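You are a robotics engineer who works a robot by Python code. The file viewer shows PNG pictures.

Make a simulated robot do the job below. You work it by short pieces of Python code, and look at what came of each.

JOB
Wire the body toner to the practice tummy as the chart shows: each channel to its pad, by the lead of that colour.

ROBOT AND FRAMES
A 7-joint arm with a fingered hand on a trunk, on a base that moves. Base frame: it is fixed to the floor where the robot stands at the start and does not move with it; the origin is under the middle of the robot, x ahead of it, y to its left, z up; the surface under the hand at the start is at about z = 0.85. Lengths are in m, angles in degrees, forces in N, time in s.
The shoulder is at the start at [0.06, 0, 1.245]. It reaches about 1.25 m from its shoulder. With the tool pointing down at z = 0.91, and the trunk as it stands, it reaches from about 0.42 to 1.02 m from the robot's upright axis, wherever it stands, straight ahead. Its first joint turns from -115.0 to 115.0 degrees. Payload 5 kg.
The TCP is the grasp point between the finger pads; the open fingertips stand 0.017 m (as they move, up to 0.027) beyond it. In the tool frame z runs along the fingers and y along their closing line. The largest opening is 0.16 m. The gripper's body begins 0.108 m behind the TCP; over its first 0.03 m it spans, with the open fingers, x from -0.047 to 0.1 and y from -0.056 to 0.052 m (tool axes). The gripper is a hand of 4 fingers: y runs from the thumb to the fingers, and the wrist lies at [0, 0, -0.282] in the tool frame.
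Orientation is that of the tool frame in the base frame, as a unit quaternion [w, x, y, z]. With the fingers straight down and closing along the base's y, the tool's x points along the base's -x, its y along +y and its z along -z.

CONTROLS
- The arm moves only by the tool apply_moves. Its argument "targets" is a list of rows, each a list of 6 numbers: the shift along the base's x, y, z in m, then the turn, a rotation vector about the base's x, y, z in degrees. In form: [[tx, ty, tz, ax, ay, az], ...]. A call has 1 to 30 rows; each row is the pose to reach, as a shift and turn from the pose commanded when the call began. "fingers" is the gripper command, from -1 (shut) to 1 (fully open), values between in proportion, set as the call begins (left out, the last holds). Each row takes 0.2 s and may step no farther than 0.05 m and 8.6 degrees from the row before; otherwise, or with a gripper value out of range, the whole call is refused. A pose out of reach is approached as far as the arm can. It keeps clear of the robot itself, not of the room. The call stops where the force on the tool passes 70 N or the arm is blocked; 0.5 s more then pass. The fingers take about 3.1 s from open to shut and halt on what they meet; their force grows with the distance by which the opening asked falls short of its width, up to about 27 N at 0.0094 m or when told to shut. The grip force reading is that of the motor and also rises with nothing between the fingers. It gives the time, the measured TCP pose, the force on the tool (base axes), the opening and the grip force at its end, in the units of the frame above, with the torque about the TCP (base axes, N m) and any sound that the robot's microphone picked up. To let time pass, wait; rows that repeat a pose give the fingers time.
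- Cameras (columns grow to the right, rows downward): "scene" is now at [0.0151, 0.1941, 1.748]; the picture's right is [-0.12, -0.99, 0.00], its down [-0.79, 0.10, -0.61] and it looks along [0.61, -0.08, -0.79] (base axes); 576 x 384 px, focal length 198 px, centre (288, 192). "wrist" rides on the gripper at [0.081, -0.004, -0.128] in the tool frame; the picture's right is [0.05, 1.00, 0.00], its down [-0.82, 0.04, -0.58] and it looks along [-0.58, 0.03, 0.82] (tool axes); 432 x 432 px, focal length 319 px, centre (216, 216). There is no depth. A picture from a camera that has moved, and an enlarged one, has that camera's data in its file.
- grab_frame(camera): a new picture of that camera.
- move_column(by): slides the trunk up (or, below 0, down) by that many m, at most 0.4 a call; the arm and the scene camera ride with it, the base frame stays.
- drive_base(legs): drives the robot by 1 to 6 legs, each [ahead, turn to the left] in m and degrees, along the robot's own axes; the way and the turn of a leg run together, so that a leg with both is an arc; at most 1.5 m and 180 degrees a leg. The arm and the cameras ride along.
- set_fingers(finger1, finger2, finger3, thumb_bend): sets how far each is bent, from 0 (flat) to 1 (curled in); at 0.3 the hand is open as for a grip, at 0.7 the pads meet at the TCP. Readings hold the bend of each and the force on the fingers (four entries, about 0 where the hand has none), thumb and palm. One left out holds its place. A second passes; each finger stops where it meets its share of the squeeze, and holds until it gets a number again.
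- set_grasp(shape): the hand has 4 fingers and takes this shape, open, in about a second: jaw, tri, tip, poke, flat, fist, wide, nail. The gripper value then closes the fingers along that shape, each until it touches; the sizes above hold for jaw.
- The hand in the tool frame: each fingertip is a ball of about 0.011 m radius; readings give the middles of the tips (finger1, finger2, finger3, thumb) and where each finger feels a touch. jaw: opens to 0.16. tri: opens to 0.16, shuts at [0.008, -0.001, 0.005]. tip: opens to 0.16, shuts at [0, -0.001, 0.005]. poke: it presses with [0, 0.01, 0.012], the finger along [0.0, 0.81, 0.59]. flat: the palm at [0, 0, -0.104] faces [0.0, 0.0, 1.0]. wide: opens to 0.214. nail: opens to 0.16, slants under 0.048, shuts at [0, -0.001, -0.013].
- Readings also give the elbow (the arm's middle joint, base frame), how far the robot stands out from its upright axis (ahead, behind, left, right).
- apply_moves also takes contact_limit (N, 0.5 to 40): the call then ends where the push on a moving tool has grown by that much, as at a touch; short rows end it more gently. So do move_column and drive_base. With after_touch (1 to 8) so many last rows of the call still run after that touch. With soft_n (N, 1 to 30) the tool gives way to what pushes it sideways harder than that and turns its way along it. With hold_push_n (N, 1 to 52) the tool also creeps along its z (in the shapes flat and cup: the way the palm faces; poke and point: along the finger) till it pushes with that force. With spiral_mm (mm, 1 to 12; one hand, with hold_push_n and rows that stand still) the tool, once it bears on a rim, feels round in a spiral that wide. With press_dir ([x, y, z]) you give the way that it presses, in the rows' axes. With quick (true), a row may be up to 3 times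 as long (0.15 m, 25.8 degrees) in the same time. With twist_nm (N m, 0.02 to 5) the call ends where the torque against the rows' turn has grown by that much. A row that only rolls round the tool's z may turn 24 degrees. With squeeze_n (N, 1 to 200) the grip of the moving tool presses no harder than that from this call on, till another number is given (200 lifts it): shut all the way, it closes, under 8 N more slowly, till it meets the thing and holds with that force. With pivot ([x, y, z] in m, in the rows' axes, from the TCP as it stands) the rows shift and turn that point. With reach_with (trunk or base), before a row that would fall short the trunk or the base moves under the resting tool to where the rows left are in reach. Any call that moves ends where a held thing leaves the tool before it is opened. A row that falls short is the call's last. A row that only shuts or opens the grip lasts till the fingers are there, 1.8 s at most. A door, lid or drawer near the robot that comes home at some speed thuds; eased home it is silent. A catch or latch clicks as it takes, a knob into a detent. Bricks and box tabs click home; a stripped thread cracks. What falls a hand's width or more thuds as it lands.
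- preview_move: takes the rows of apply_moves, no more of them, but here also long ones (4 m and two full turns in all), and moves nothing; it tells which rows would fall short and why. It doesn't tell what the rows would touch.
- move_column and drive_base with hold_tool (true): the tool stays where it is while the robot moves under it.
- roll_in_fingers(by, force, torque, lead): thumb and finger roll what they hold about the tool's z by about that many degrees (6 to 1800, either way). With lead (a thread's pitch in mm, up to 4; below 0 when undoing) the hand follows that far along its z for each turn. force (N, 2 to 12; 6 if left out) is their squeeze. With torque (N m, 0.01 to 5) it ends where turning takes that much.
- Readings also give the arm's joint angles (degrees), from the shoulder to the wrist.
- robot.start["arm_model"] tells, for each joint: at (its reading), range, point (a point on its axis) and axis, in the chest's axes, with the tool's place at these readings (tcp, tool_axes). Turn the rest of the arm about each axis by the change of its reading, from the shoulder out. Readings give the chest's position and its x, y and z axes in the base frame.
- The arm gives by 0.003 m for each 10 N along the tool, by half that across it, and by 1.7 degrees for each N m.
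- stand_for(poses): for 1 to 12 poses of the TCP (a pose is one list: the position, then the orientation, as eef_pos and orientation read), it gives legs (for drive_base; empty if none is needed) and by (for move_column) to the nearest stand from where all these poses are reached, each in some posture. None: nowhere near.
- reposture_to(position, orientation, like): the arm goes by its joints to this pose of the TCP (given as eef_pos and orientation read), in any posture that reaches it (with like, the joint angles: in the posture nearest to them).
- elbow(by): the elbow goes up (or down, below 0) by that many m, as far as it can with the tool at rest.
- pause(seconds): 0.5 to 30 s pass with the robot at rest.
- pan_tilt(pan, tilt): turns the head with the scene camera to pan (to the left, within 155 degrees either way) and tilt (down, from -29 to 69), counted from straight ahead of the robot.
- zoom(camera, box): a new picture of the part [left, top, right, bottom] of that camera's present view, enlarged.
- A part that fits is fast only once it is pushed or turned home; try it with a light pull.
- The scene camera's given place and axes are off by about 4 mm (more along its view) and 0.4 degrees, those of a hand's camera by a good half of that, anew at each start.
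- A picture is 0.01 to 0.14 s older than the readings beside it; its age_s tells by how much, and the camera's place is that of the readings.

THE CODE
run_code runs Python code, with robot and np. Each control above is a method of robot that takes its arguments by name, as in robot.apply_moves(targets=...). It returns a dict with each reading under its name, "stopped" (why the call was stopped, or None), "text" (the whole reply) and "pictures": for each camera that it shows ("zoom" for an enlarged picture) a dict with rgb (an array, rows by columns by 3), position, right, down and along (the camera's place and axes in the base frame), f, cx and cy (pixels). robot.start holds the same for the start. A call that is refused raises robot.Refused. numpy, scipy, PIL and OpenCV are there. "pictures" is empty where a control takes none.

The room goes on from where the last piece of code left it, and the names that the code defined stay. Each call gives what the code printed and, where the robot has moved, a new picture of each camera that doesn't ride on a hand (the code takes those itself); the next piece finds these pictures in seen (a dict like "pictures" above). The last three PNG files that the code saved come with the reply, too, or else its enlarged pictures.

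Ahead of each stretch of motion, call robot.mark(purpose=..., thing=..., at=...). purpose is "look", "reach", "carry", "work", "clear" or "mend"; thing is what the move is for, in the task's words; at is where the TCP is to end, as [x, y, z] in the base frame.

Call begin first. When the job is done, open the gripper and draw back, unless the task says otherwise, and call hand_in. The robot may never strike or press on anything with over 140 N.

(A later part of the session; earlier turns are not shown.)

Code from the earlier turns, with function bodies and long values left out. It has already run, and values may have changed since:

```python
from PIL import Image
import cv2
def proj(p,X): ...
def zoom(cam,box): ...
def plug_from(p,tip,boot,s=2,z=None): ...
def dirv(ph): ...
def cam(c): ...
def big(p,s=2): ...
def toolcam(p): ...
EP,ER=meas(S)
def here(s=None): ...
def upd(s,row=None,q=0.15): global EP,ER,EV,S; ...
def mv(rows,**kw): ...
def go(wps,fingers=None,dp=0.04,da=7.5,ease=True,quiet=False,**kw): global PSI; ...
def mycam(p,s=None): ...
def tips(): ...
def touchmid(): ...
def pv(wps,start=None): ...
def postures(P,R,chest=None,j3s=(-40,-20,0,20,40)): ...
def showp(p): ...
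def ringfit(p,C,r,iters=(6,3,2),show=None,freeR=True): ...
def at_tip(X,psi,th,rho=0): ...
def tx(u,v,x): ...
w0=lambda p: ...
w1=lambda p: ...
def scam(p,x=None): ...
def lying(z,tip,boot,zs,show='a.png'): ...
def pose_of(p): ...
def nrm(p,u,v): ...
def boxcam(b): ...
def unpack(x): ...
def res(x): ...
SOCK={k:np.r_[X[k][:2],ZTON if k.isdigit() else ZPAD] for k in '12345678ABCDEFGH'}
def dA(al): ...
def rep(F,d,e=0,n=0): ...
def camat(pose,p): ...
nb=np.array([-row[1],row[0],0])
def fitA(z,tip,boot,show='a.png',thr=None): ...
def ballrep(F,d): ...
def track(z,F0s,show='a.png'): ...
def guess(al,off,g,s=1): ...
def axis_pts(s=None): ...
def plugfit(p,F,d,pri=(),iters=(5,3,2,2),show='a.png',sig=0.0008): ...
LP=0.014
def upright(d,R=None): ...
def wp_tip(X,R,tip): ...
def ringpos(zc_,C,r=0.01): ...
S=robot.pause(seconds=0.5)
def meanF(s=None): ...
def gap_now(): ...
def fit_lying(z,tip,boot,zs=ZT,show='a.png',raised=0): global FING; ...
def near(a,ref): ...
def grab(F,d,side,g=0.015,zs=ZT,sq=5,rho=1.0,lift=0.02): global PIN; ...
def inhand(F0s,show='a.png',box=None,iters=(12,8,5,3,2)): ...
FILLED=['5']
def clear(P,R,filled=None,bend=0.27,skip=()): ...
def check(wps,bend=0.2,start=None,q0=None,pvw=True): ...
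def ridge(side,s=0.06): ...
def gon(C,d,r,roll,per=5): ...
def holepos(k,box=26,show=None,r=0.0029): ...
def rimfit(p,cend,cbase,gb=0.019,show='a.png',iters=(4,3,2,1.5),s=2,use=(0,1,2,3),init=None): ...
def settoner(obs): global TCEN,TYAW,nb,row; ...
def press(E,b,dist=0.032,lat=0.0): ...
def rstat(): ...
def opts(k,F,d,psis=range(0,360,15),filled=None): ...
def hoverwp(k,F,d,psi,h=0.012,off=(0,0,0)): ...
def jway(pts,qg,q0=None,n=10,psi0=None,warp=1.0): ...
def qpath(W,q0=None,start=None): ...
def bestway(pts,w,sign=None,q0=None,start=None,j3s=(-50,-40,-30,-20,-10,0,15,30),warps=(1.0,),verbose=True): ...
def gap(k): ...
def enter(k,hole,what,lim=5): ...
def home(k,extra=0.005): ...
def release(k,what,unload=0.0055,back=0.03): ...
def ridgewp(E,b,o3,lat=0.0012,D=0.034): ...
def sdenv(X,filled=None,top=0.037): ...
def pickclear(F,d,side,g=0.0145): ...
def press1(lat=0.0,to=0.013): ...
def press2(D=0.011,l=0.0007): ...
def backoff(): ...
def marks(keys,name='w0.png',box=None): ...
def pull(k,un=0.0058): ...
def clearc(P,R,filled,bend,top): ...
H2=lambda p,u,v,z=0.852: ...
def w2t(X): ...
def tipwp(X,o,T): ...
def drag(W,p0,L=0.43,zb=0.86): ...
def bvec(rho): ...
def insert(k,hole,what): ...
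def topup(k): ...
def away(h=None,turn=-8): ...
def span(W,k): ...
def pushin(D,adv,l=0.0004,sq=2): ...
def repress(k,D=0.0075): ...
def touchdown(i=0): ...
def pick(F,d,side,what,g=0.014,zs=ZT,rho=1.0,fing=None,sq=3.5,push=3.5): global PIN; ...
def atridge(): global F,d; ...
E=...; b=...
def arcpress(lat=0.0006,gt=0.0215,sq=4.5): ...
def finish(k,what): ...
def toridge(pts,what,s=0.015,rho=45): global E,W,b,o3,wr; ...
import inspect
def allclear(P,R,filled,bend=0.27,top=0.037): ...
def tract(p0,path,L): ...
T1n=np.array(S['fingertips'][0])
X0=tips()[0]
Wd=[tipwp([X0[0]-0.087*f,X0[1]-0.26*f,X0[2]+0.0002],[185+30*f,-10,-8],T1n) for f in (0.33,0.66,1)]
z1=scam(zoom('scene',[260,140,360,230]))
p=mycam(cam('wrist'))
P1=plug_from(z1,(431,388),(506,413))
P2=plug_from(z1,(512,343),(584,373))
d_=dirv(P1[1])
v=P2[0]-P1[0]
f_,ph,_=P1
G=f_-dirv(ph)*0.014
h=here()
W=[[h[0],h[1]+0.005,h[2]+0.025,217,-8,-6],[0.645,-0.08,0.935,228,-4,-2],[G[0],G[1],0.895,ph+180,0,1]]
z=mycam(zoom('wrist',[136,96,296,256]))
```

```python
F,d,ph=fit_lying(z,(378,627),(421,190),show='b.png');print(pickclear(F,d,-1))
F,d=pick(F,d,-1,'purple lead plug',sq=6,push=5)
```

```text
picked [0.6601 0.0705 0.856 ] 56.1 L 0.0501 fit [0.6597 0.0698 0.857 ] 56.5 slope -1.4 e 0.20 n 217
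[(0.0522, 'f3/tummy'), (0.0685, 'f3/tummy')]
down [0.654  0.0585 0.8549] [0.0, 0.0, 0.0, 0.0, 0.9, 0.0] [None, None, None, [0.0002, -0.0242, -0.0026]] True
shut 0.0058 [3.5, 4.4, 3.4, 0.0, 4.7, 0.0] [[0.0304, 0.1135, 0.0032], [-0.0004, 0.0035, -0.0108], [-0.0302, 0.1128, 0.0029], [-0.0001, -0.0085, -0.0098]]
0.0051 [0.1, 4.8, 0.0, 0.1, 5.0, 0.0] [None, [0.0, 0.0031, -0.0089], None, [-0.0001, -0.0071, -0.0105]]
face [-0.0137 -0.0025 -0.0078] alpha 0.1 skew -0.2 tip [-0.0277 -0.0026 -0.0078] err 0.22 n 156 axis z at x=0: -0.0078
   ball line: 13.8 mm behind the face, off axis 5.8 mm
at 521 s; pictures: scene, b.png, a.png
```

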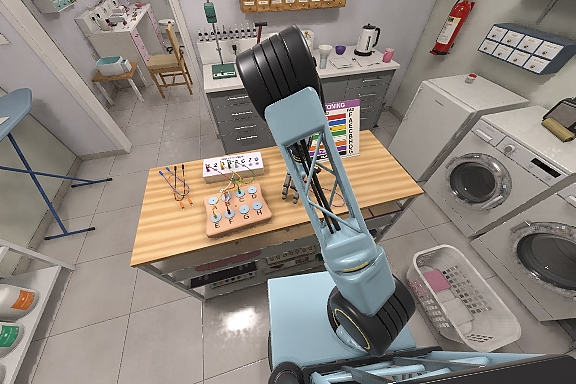

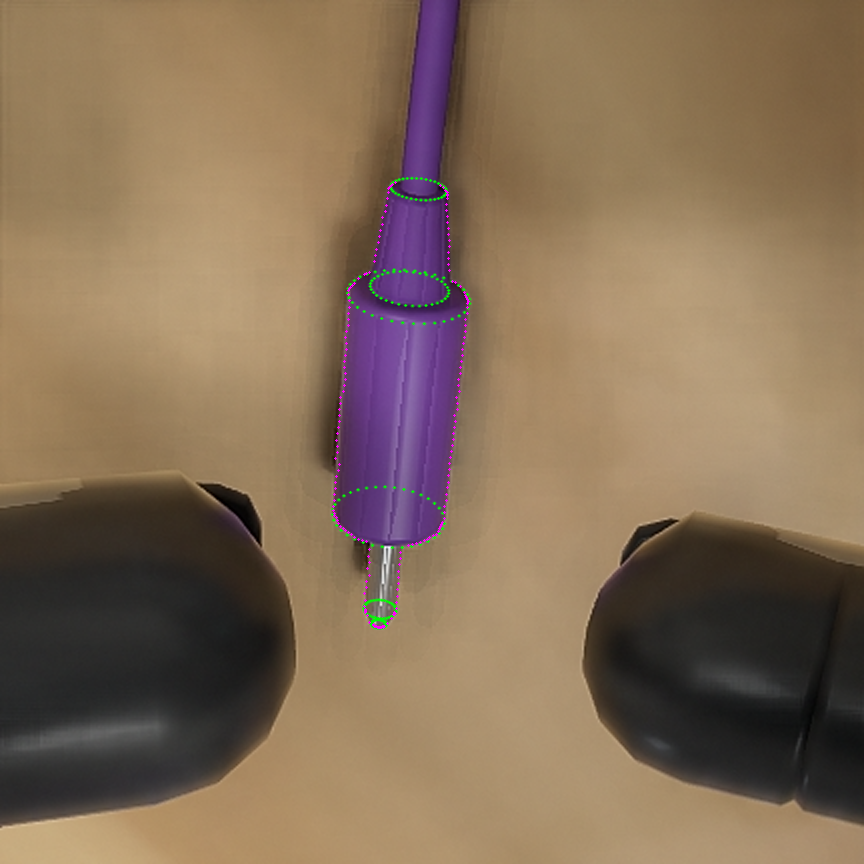

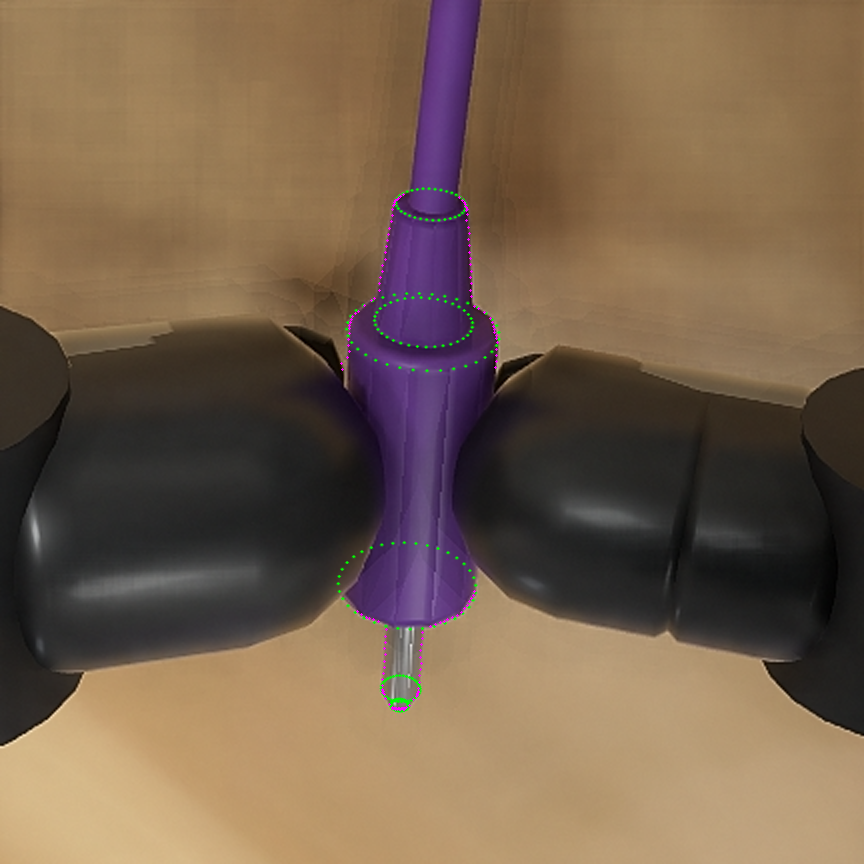

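```python
ne=nb.copy()
for n in ('atridge','arcpress','pushin'):
    src=inspect.getsource(globals()[n]);import re
    src2=re.sub(r'\bnb\b','ne',src);globals()['SRC_'+n]=src2;exec(src2,globals())
def edgeview():
    zz=mycam(zoom('wrist',[146,106,286,246]));im=big(zz)
    for t in np.linspace(-0.05,0.06,12):
        u=proj(zz,E+ne*t)*2; cv2.circle(im,(int(u[0]),int(u[1])),2,(0,255,0),-1)
    Image.fromarray(im).save('w0.png');print('lateral %.4f'%((here()[:3]-E)@ER[:,1]))
toridge([[0.675,0.08,0.925],[0.735,0.135,0.96],[0.785,0.185,0.955]],'purple lead plug to the toner edge, to seat it in the pinch')
```

```text
cost 311 aim [-41  53 -40 120 -29 -64  -2] warp 1.25 ends [-17  44 -10 120 -28 -54 -24] rows 14 max dq 12 psi 185
cost 312 aim [-49  59 -50 120 -28 -69   7] warp 1.25 ends [-18  44 -12 120 -28 -54 -23] rows 14 max dq 13 psi 185
cost 314 aim [-33  48 -30 120 -29 -60 -10] warp 1.25 ends [-15  44  -8 120 -28 -53 -26] rows 14 max dq 12 psi 185
clear min (0.0323, 'f1/table') at row 1 of 14 end (0.0384, 'th/toner') | q end [-17  44 -10 120 -28 -54 -24] max dq 12.0 ik err 0.0000 elbow [0.42 0.1  1.47]
[  0.814   0.206   0.936 184.816 -55.     45.   ] 14 rows: every row is in reach
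t=524.8 pinch [0.8139 0.2053 0.9339] ang [183.9 -54.4  44.7] F [-0.5, -0.5, -0.6] open 0.0046 grip 5.4 q [-18  44 -11 120 -28 -53 -23] stopped: None
   > touch: [-, [0.0002, 0.0043, -0.0088], -, [0.002, -0.0074, -0.0092]]
[0.0, 4.1, 0.1, 0.0, 4.4, 0.0]
face [-0.0137 -0.0019 -0.0058] alpha 4.0 skew 1.0 tip [-0.0276 -0.0017 -0.0048] err 0.27 n 158 axis z at x=0: -0.0067
   ball line: 14.2 mm behind the face, off axis 6.9 mm
lateral -0.0012
boot end b 0.0119 y -0.0016 s -0.0082
rim b 0.0197 y -0.0014 s -0.0019
at 525 s; pictures: scene, a.png, w0.png
```

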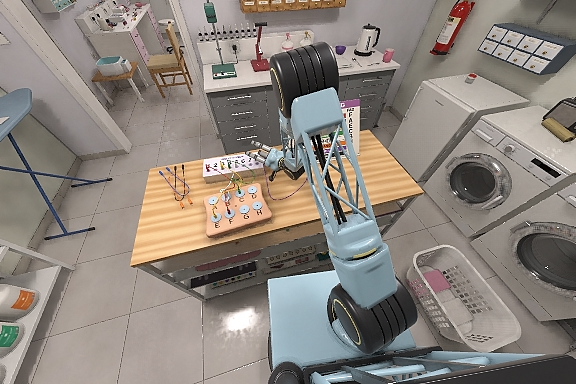

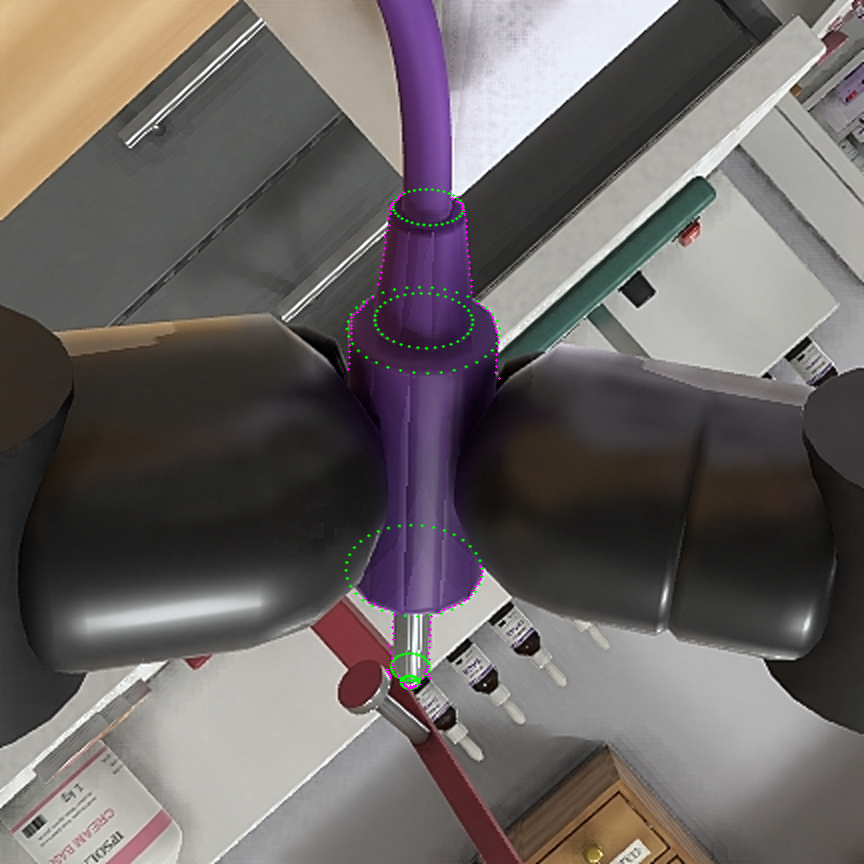

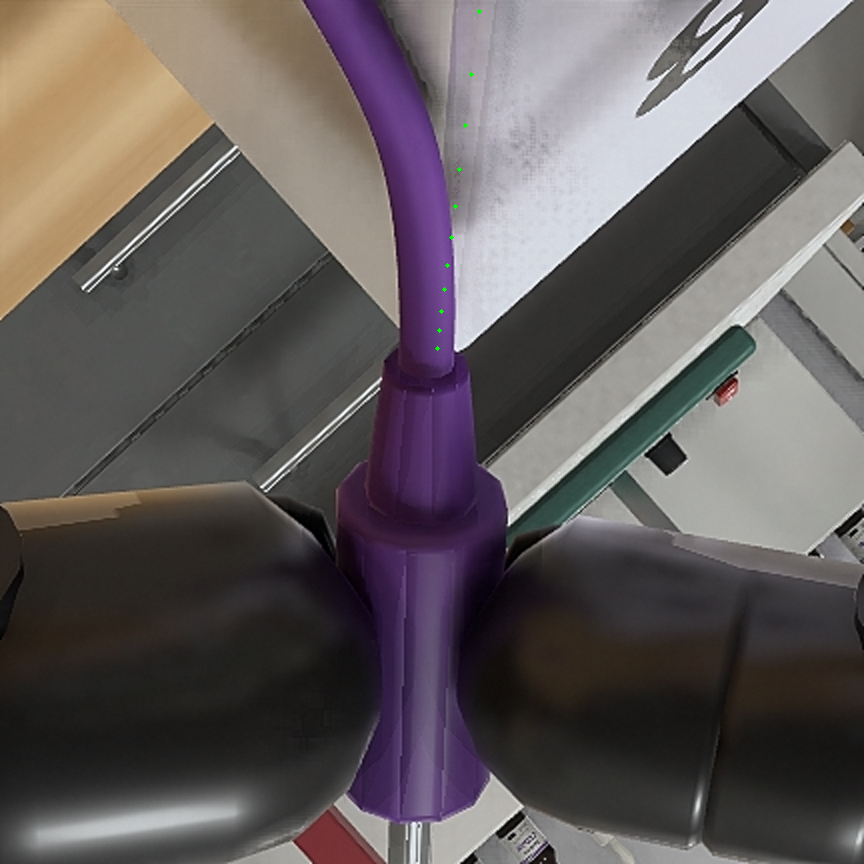

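```python
robot.mark(purpose='work',thing='seat the purple plug in the pinch against the toner edge',at=[float(v) for v in E+b*0.008])
arcpress(lat=0.0013)
edgeview()
```

```text
angle 51 g without slip 18.1 descend 10.2..21.5 advance 8.7 side 2.7
force b 6.5 y 1.5 lateral 0.0032 from E 0.0125 [None, [0.0018, 0.0043, -0.0068], None, [0.0032, -0.0076, -0.0071]] 0.0041 [0.0, 6.2, 0.0, 0.1, 5.1, 0.0]
lateral 0.0032
at 528 s; pictures: scene, w0.png
```

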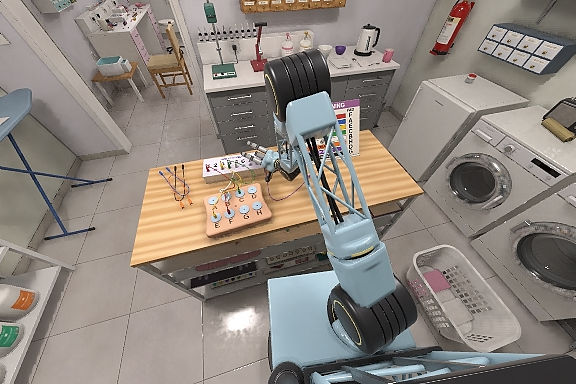

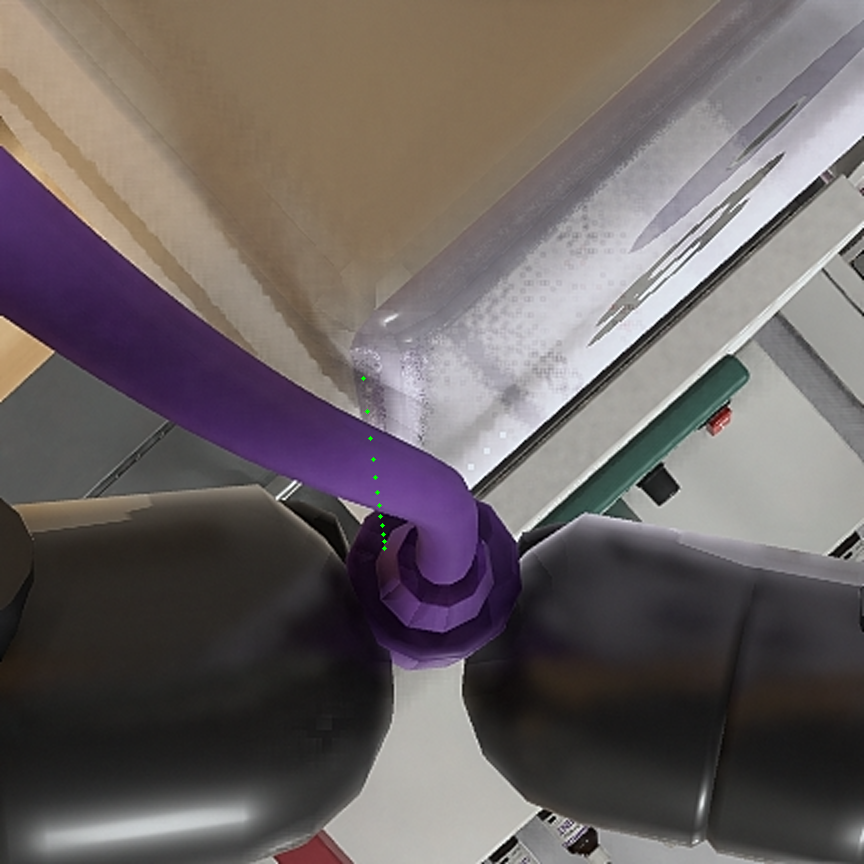

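```python
pushin(0.0062,0.0005,l=0.0,sq=1.8)
if (here()[:3]-E)@b<0.0088: backoff()
zz=zoom('wrist',[176,166,256,246]);Image.fromarray(big(zz)).save('b.png')
```

```text
force b 11.3 y 2.3 lateral 0.0026 from E 0.0091 [None, [0.0016, 0.006, -0.0095], None, [0.0076, -0.0082, -0.0024]] 0.0063 [0.0, 7.1, 0.0, 0.0, 8.6, 0.1]
at 530 s; pictures: scene, b.png
```

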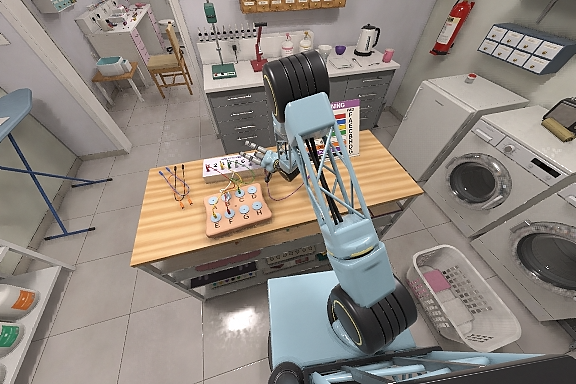

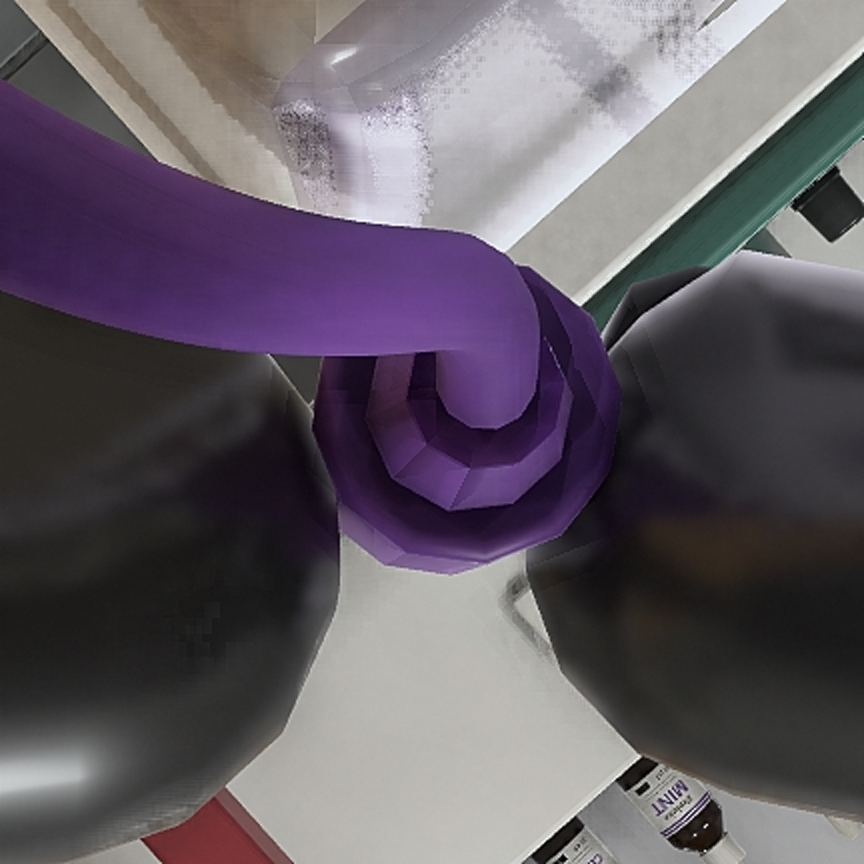

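```python
y=ER[:,1]
mv([list(-b*0.002*f+y*(-0.0003)*f) for f in (0.4,0.8,1,1,1,1)],fingers=-1,squeeze_n=1.8);upd(S);rstat()
zz=zoom('wrist',[176,166,256,246]);Image.fromarray(big(zz)).save('b.png')
```

```text
force b 14.3 y 2.1 lateral 0.0040 from E 0.0098 [None, [0.0022, 0.0049, -0.0101], None, [0.0068, -0.0089, -0.0025]] 0.006 [0.1, 4.4, 0.1, 0.0, 4.5, 0.0]
at 531 s; pictures: scene, b.png
```

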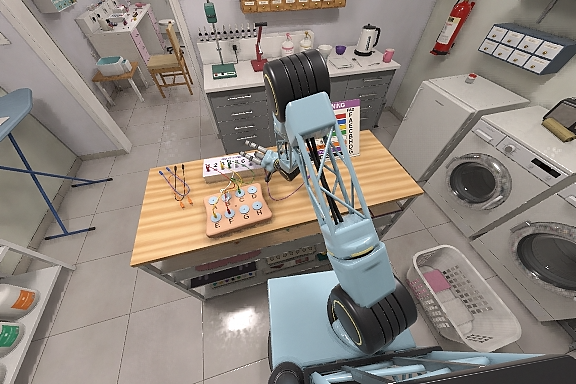

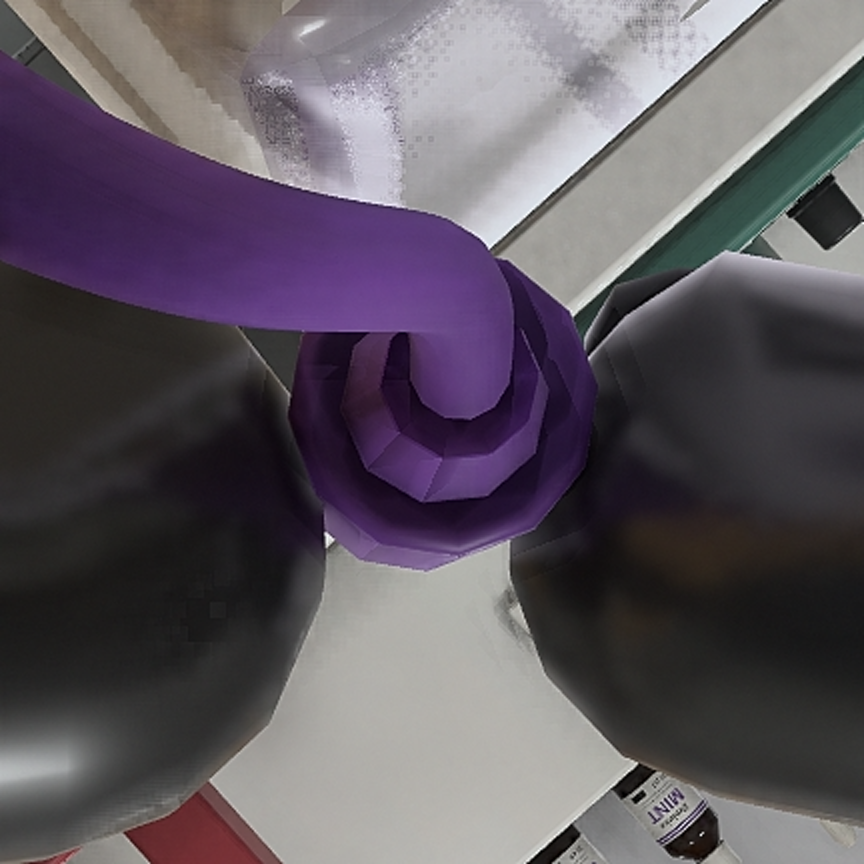

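```python
mv([[0,0,0]]*4,fingers=-1,squeeze_n=1.2);upd(S);rstat()
zz=zoom('wrist',[176,166,256,246]);Image.fromarray(big(zz)).save('b.png')
```

```text
force b 4.8 y 1.3 lateral 0.0036 from E 0.0096 [None, [0.0017, 0.0048, -0.0103], None, [0.0067, -0.0085, -0.0027]] 0.0059 [0.1, 4.7, 0.0, 0.0, 3.9, 0.1]
at 532 s; pictures: scene, b.png
```

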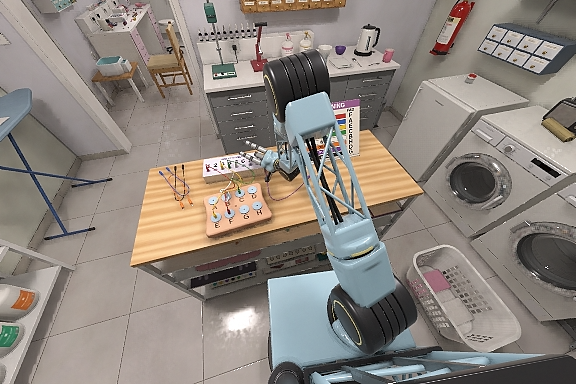

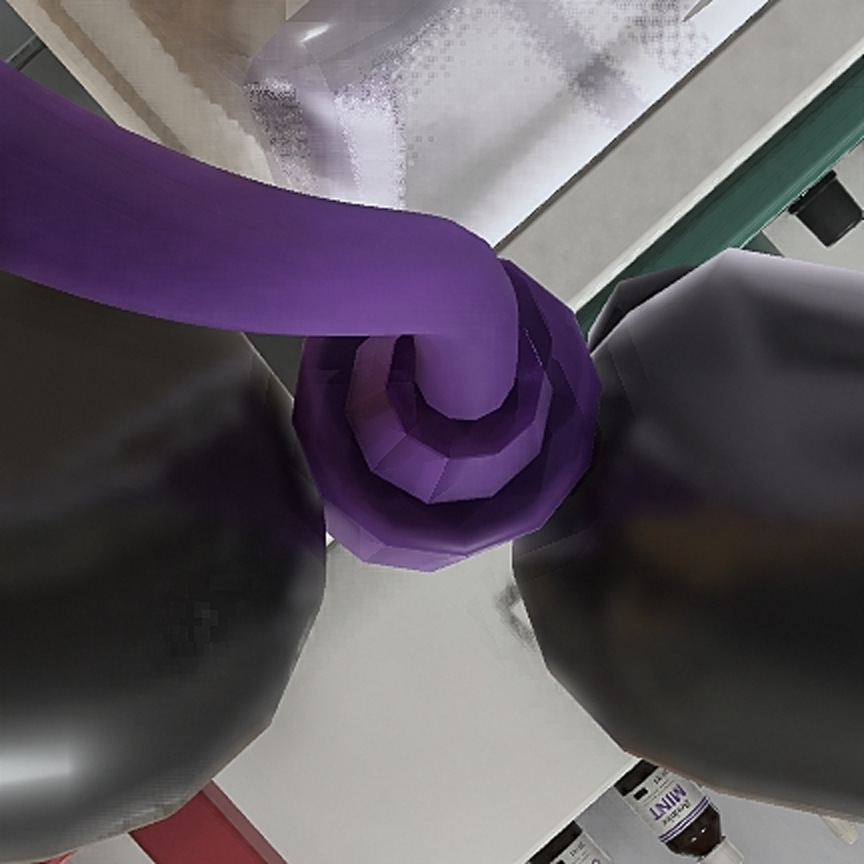

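```python
print(S['text']);print(here(), allclear(EP,ER,FILLED))
z1=scam(zoom('scene',[200,140,310,230]));im=big(z1)
for k in SOCK:
    u=proj(z1,SOCK[k])*2;cv2.drawMarker(im,(int(u[0]),int(u[1])),(0,255,0),0,8)
Image.fromarray(im).save('s1.png')
p=mycam(cam('wrist'));Image.fromarray(big(p)).save('w0.png')
```

```text
clock: 532.4
eef_pos: [0.8318, 0.2345, 0.9169]
orientation: [0.411, 0.146, 0.829, 0.351]
wrist_force: [-1.2, -3.3, 5.2]
mean force: [-0.65, -2.51, 4.37]
torque: [0.0, 0.04, -0.01]
opening: 0.0059
finger_force: 1.4
shape: nail
bend: [0.06, 0.73, 0.07, 0.59]
finger forces: [0.1, 4.7, 0.0, 0.0, 3.9, 0.1]
fingertips: [[0.0301, 0.1197, -0.0099], [-0.0013, 0.0123, -0.0112], [-0.0302, 0.1164, -0.008], [0.0005, -0.0175, -0.0147]]
touch: [-, [0.0017, 0.0048, -0.0103], -, [0.0067, -0.0085, -0.0027]]
joint angles: [-19.6, 46.1, -10.7, 117.7, -25.2, -52.7, -24.1]
elbow: [0.4278, 0.1211, 1.4585]
joints allow a turn about the tool's z of: [320.0, -220.0]
trunk travel left (down, up): [-0.498, 0.492]
robot x, y, heading: [-0.0003, 0.0022, 0.2]
stands out: [0.858, 0.31, 0.35, 0.35]
chest position: [0.0007, 0.0001, 1.1424]
chest axes: [[1.0, -0.0001, 0.0002], [0.0001, 1.0, 0.0], [-0.0002, 0.0, 1.0]]
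head pan, tilt: [-7.1, 52.3]
[  0.8218   0.226    0.9205 183.7316 -54.3084  44.5436] th/table 32, th/toner 17, cam/tummy 19
at 532 s; pictures: s1.png, w0.png
```

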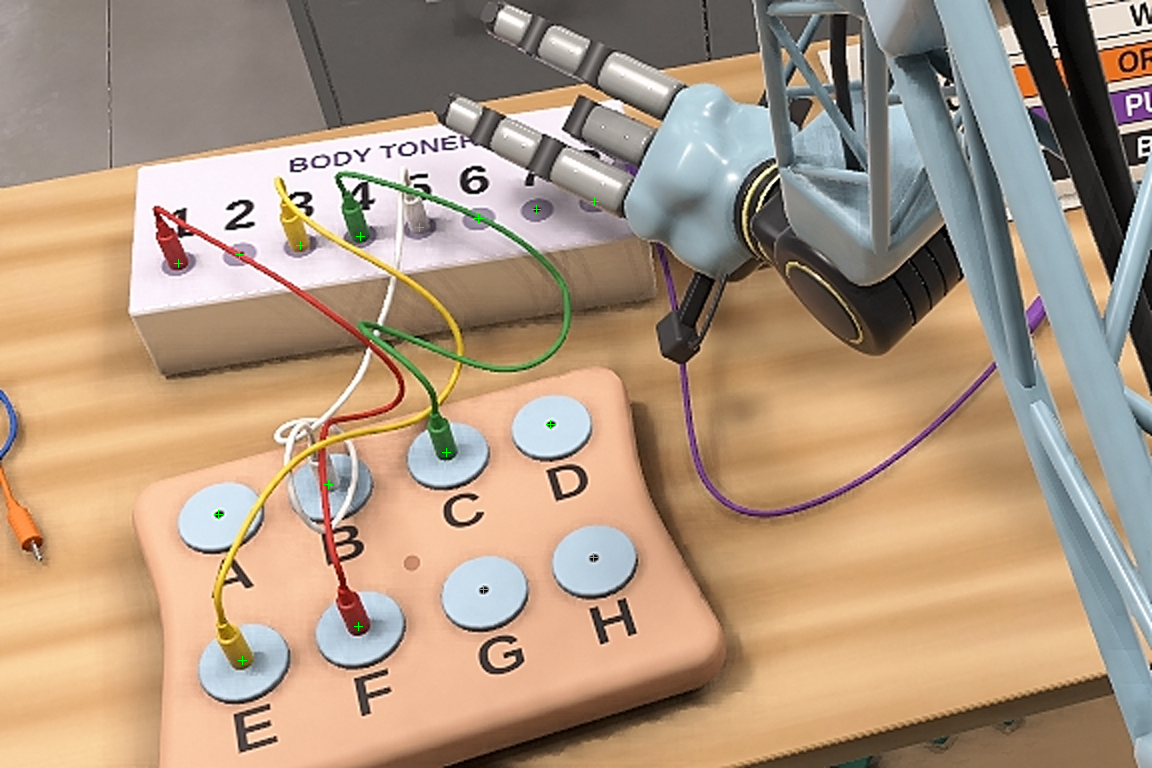

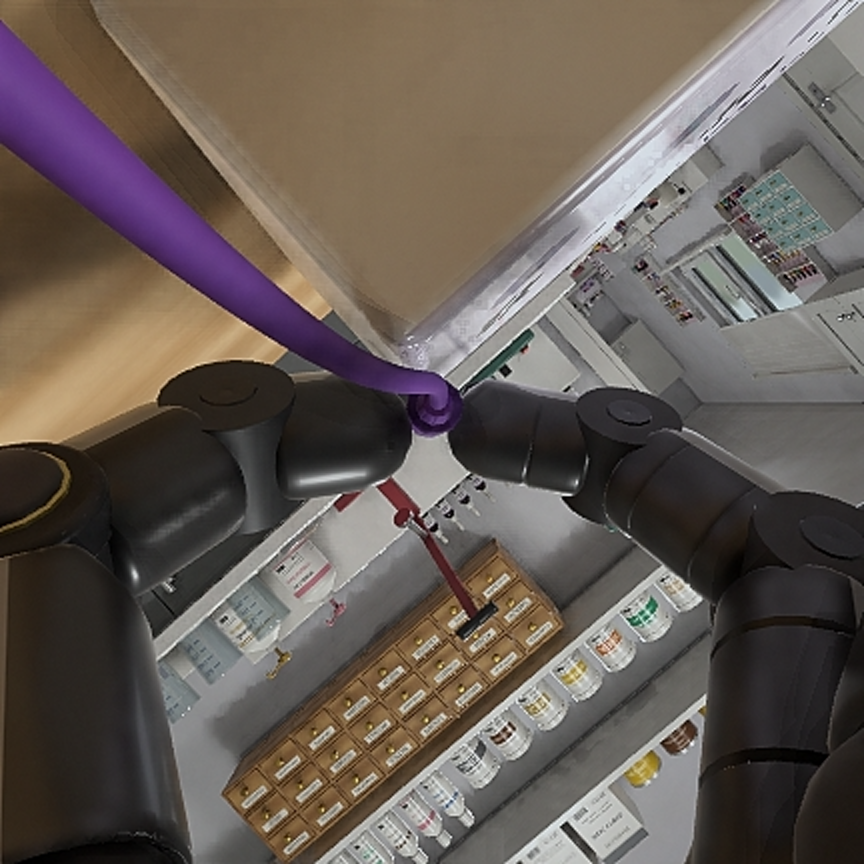

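```python
y=ER[:,1]
mv([list(-b*t+y*l+ne*a) for t,l,a in ((-0.0005,-0.0015,0),(0,-0.003,0),(0.0012,-0.0033,0),(0.0024,-0.0033,0.0002),(0.0035,-0.0033,0.0003),(0.0042,-0.0033,0.0004),(0.0042,-0.0033,0.0004),(0.0042,-0.0033,0.0004),(0.0042,-0.0033,0.0004))],fingers=-1,squeeze_n=1.8);upd(S);rstat()
zz=zoom('wrist',[176,166,256,246]);Image.fromarray(big(zz)).save('b.png')
```

```text
force b 9.9 y 6.2 lateral 0.0007 from E 0.0078 [None, [0.0012, 0.007, -0.01], None, [0.0075, -0.0083, -0.0024]] 0.0075 [0.1, 9.1, 0.0, 0.1, 4.7, 0.1]
at 534 s; pictures: scene, b.png
```

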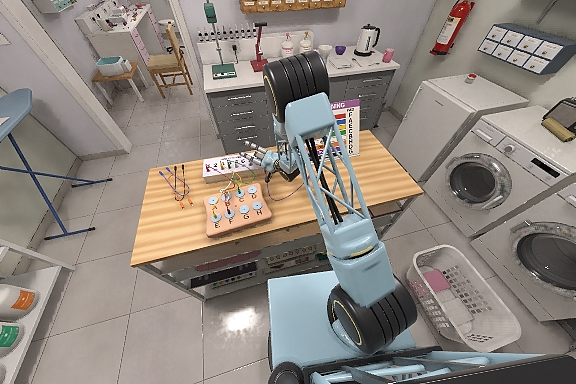

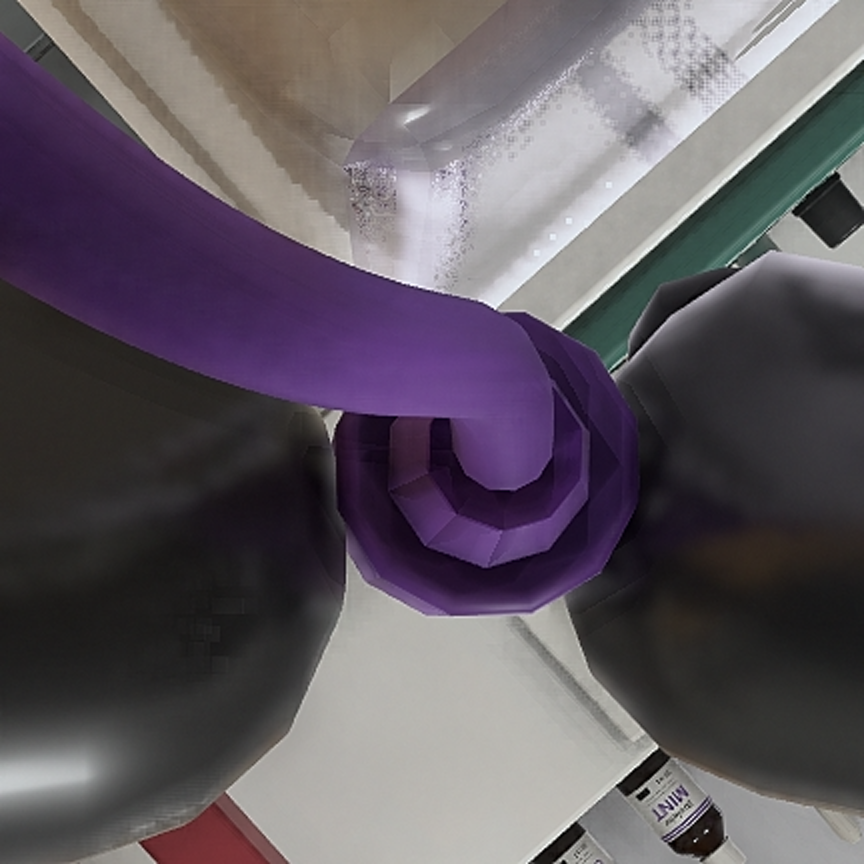

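```python
backoff()
zz=zoom('wrist',[176,166,256,246]);Image.fromarray(big(zz)).save('b.png')
F,d=rimfit(toolcam(zz),None,None,gb=0.022,iters=(12,8,6,4,3,2,1.5),init=guess(55,0.003,0.022,-1))
```

```text
force b 0.3 y -0.3 lateral -0.0015 from E 0.0280 [None, [0.0011, 0.0042, -0.0103], None, [0.0021, -0.0071, -0.0123]] 0.0043 [0.1, 9.2, 0.0, 0.0, 9.1, 0.0]
score 24 radii [0.0028 0.0039 0.006  0.006 ]
face [-0.0111 -0.0043  0.0036] alpha 50.8 skew -2.7 tip [-0.0199 -0.0049  0.0144] err 0.00 n 0 axis z at x=0: -0.0100
   ball line: 20.5 mm behind the face, off axis 2.3 mm
   world dir [ 0.9999 -0.01    0.0079]
at 536 s; pictures: scene, b.png, a.png
```

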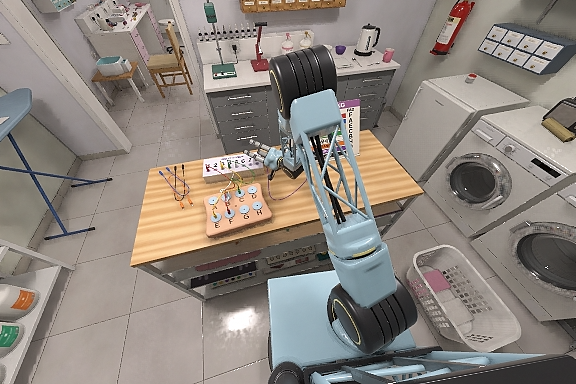

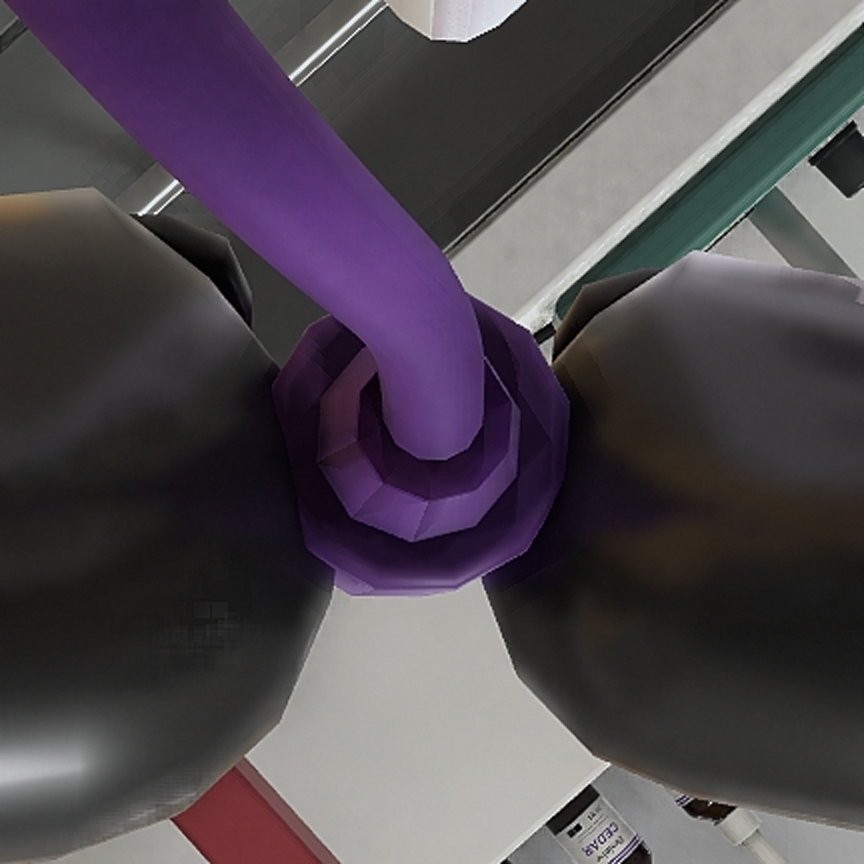

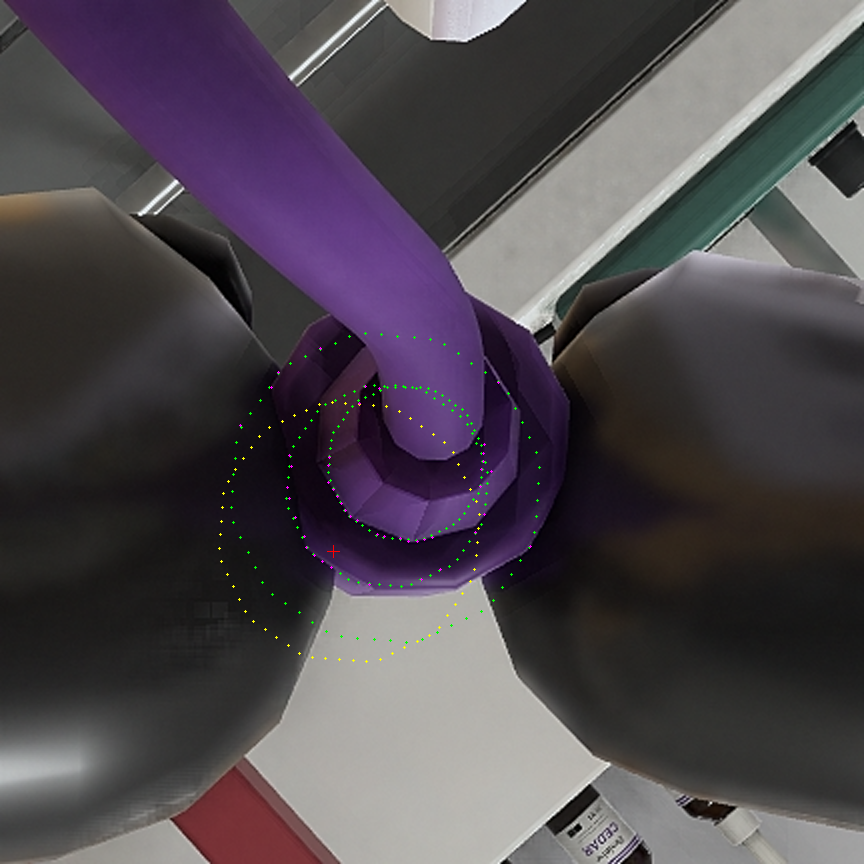

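```python
F,d=rimfit(toolcam(zz),(436,421),(419,441),gb=0.022,iters=(3,2,1.5,1.5))
opts('D',F,d);opts('7',F,d)
z1=scam(zoom('scene',[230,140,340,230]));Image.fromarray(big(z1)).save('s1.png')
```

```text
score 57 radii [0.0028 0.004  0.006  0.006 ]
face [-0.0093 -0.0026  0.0061] alpha 53.1 skew -1.6 tip [-0.0177 -0.003   0.0173] err 0.00 n 0 axis z at x=0: -0.0063
   ball line: 21.4 mm behind the face, off axis 4.4 mm
   world dir [ 0.9995  0.0322 -0.0071]
D 15:4(th/plugC) 30:13(th/plugC) 45:21(f3/tummy) 60:15(f3/tummy) 75:4(f3/toner) 135:-1(f3/toner) 150:16(f3/toner) 165:10(f3/tummy)
7 0:8(th/plug5) 15:17(f3/toner) 30:18(f3/toner) 45:8(f3/toner) 240:9(f3/plug5) 255:19(th/toner) 270:14(f3/tummy) 285:11(f3/tummy) 300:11(f3/tummy) 315:13(th/plug5) 330:2(th/plug5) 345:0(th/plug5)
at 536 s; pictures: a.png, s1.png
```

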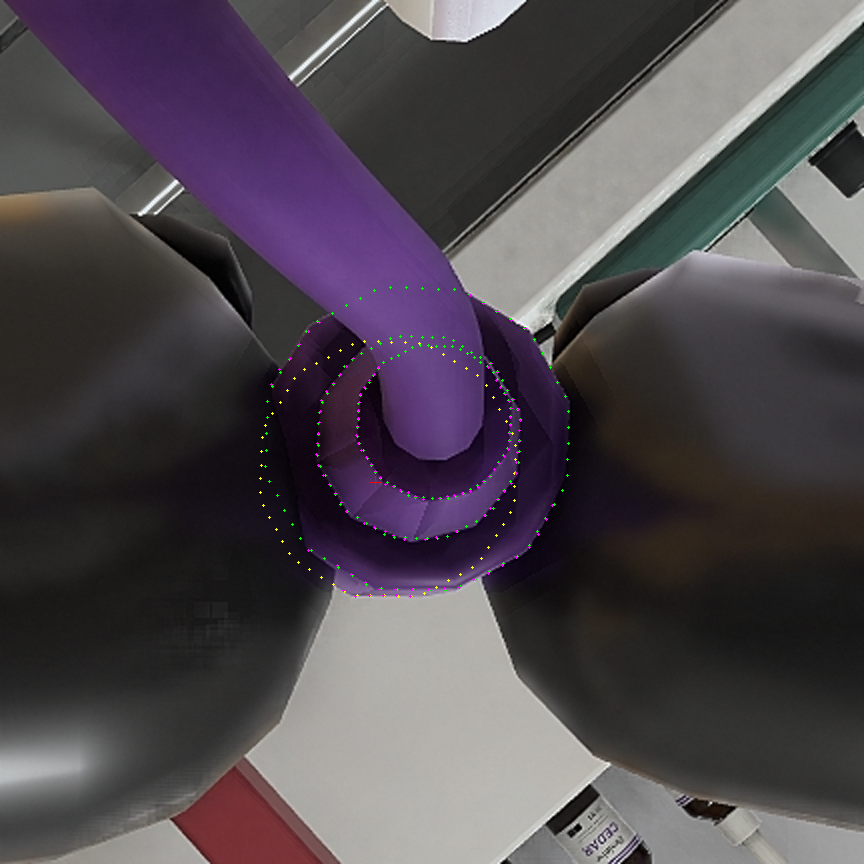

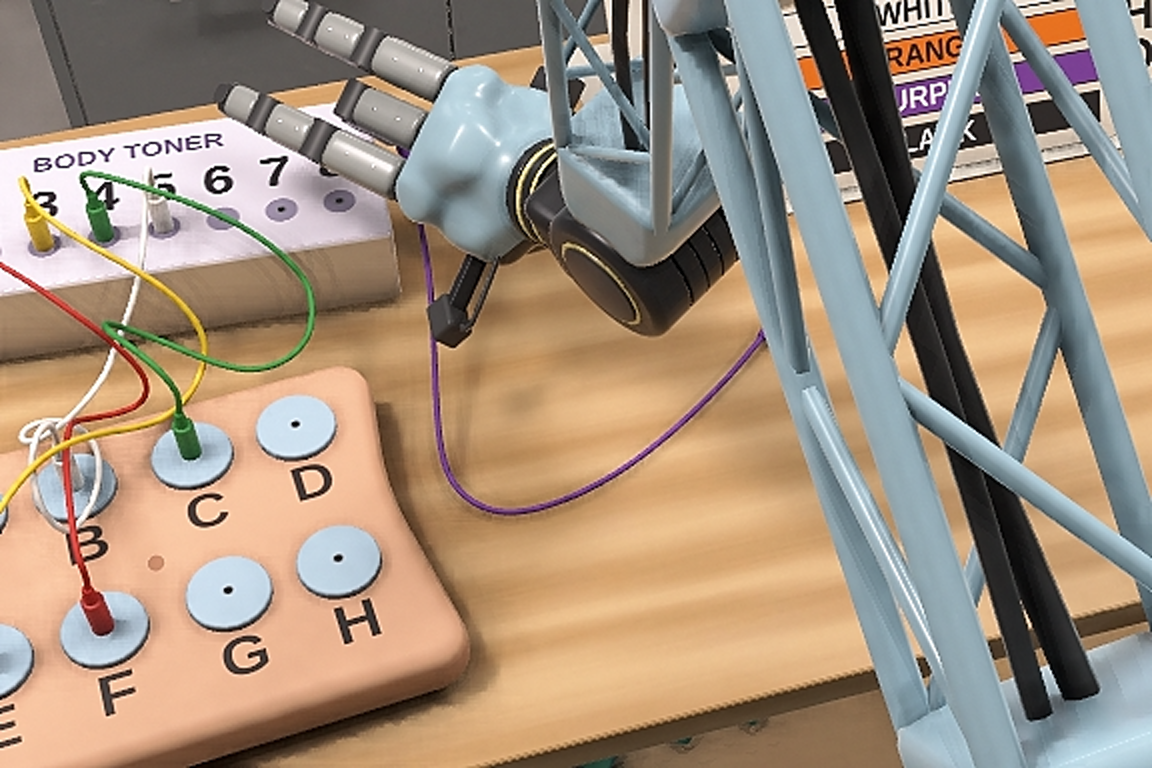

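```python
opts('D',F,d,psis=range(140,175,4))
w=hoverwp('D',F,d,156,0.014);print(np.round(w,3))
W=bestway([[0.78,0.185,0.975],[0.70,0.195,1.005],[0.64,0.255,1.0],[w[0]-0.002,w[1]-0.004,0.975]],w,warps=(0.7,0.85,1.0))
print(np.round(W,3));print(check(W,bend=0.06));print(np.round(qpath(W)[0][::2]).astype(int))
```

```text
D 140:4(f3/toner) 144:9(f3/toner) 148:14(f3/toner) 152:19(f3/toner) 156:21(f1/tummy) 160:17(f3/tummy) 164:12(f3/tummy) 168:6(f3/tummy) 172:1(f3/tummy)
[  0.636   0.288   0.943 156.     36.869   1.613]
cost 475 aim [ -36   51  -30   87 -137  -85  104] warp 0.7 ends [ -25   48  -13   87 -147  -79  111] rows 17 max dq 10 psi 156
cost 475 aim [ -42   54  -40   87 -130  -89   99] warp 0.7 ends [ -25   48  -13   87 -147  -79  111] rows 17 max dq 10 psi 156
cost 475 aim [ -48   59  -50   87 -124  -95   95] warp 0.7 ends [ -26   48  -13   87 -147  -79  111] rows 16 max dq 11 psi 156
[[  0.806   0.194   0.953 178.323 -39.86   58.278]
 [  0.784   0.185   0.972 166.061 -20.837  63.725]
 [  0.758   0.186   0.987 151.002   1.069  63.994]
 [  0.727   0.19    1.    139.508  19.156  59.933]
 [  0.699   0.195   1.005 134.499  30.611  52.944]
 [  0.673   0.211   1.004 135.236  36.916  44.329]
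 [  0.649   0.237   1.002 139.9    39.664  35.031]
 [  0.638   0.262   0.997 146.155  39.732  25.314]
 [  0.634   0.284   0.974 152.241  38.639  13.978]
 [  0.636   0.288   0.943 156.     36.869   1.613]]
clear min (0.0308, 'f2/plugC') at row 17 of 17 end (0.0308, 'f2/plugC') | q end [ -25   48  -13   87 -147  -79  111] max dq 10.0 ik err 0.0000 elbow [0.42 0.16 1.45]
[  0.636   0.288   0.943 156.     36.869   1.613] 17 rows: every row is in reach
True
[[ -18   45  -11  118  -28  -52  -23]
 [  -9   43   -6  118  -45  -54   -7]
 [  -2   41   -3  116  -64  -55   13]
 [   1   39   -2  115  -82  -58   33]
 [   1   37   -3  114  -97  -61   52]
 [  -3   37   -5  110 -111  -65   68]
 [  -9   37   -6  105 -122  -69   82]
 [ -16   40   -8   98 -133  -73   95]
 [ -22   45  -11   91 -143  -77  106]]
at 536 s; pictures: scene
```

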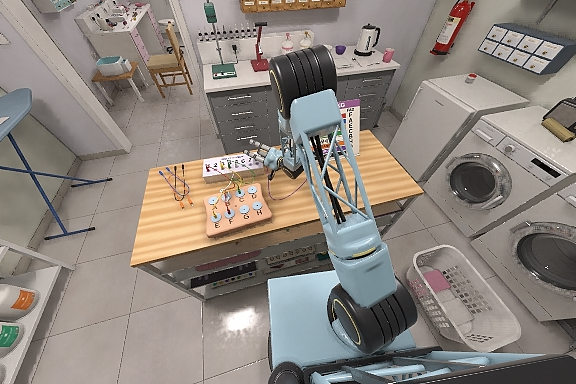

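```python
robot.mark(purpose='carry',thing='purple lead plug to pad D',at=[float(v) for v in w[:3]])
go(W);print(S['finger forces'],S.get('touch'),S['opening'])
zz=zoom('wrist',[176,166,256,246])
F1,d1=rimfit(toolcam(zz),None,None,gb=0.022,iters=(6,4,3,2,1.5),init=(F,d))
p=marks(['A','B','C','D','F','G','H'])
```

```text
t=540.3 pinch [0.6364 0.2879 0.943 ] ang [156.1  36.6   1.7] F [0.7, -0.5, 0.0] open 0.004 grip 9.3 q [ -27   48  -15   88 -146  -79  110] stopped: None
   > touch: [-, [0.0005, 0.0047, -0.0113], -, [0.0018, -0.0075, -0.0121]]
[0.1, 9.7, 0.1, 0.0, 9.2, 0.1] [None, [0.0005, 0.0047, -0.0113], None, [0.0018, -0.0075, -0.0121]] 0.004
score 54 radii [0.0028 0.004  0.006  0.006 ]
face [-0.0089 -0.0029  0.006 ] alpha 52.6 skew -2.1 tip [-0.0174 -0.0034  0.0171] err 0.00 n 0 axis z at x=0: -0.0057
   ball line: 21.1 mm behind the face, off axis 4.8 mm
   world dir [ 0.0092 -0.0105 -0.9999]
at 540 s; pictures: scene, a.png, w0.png
```

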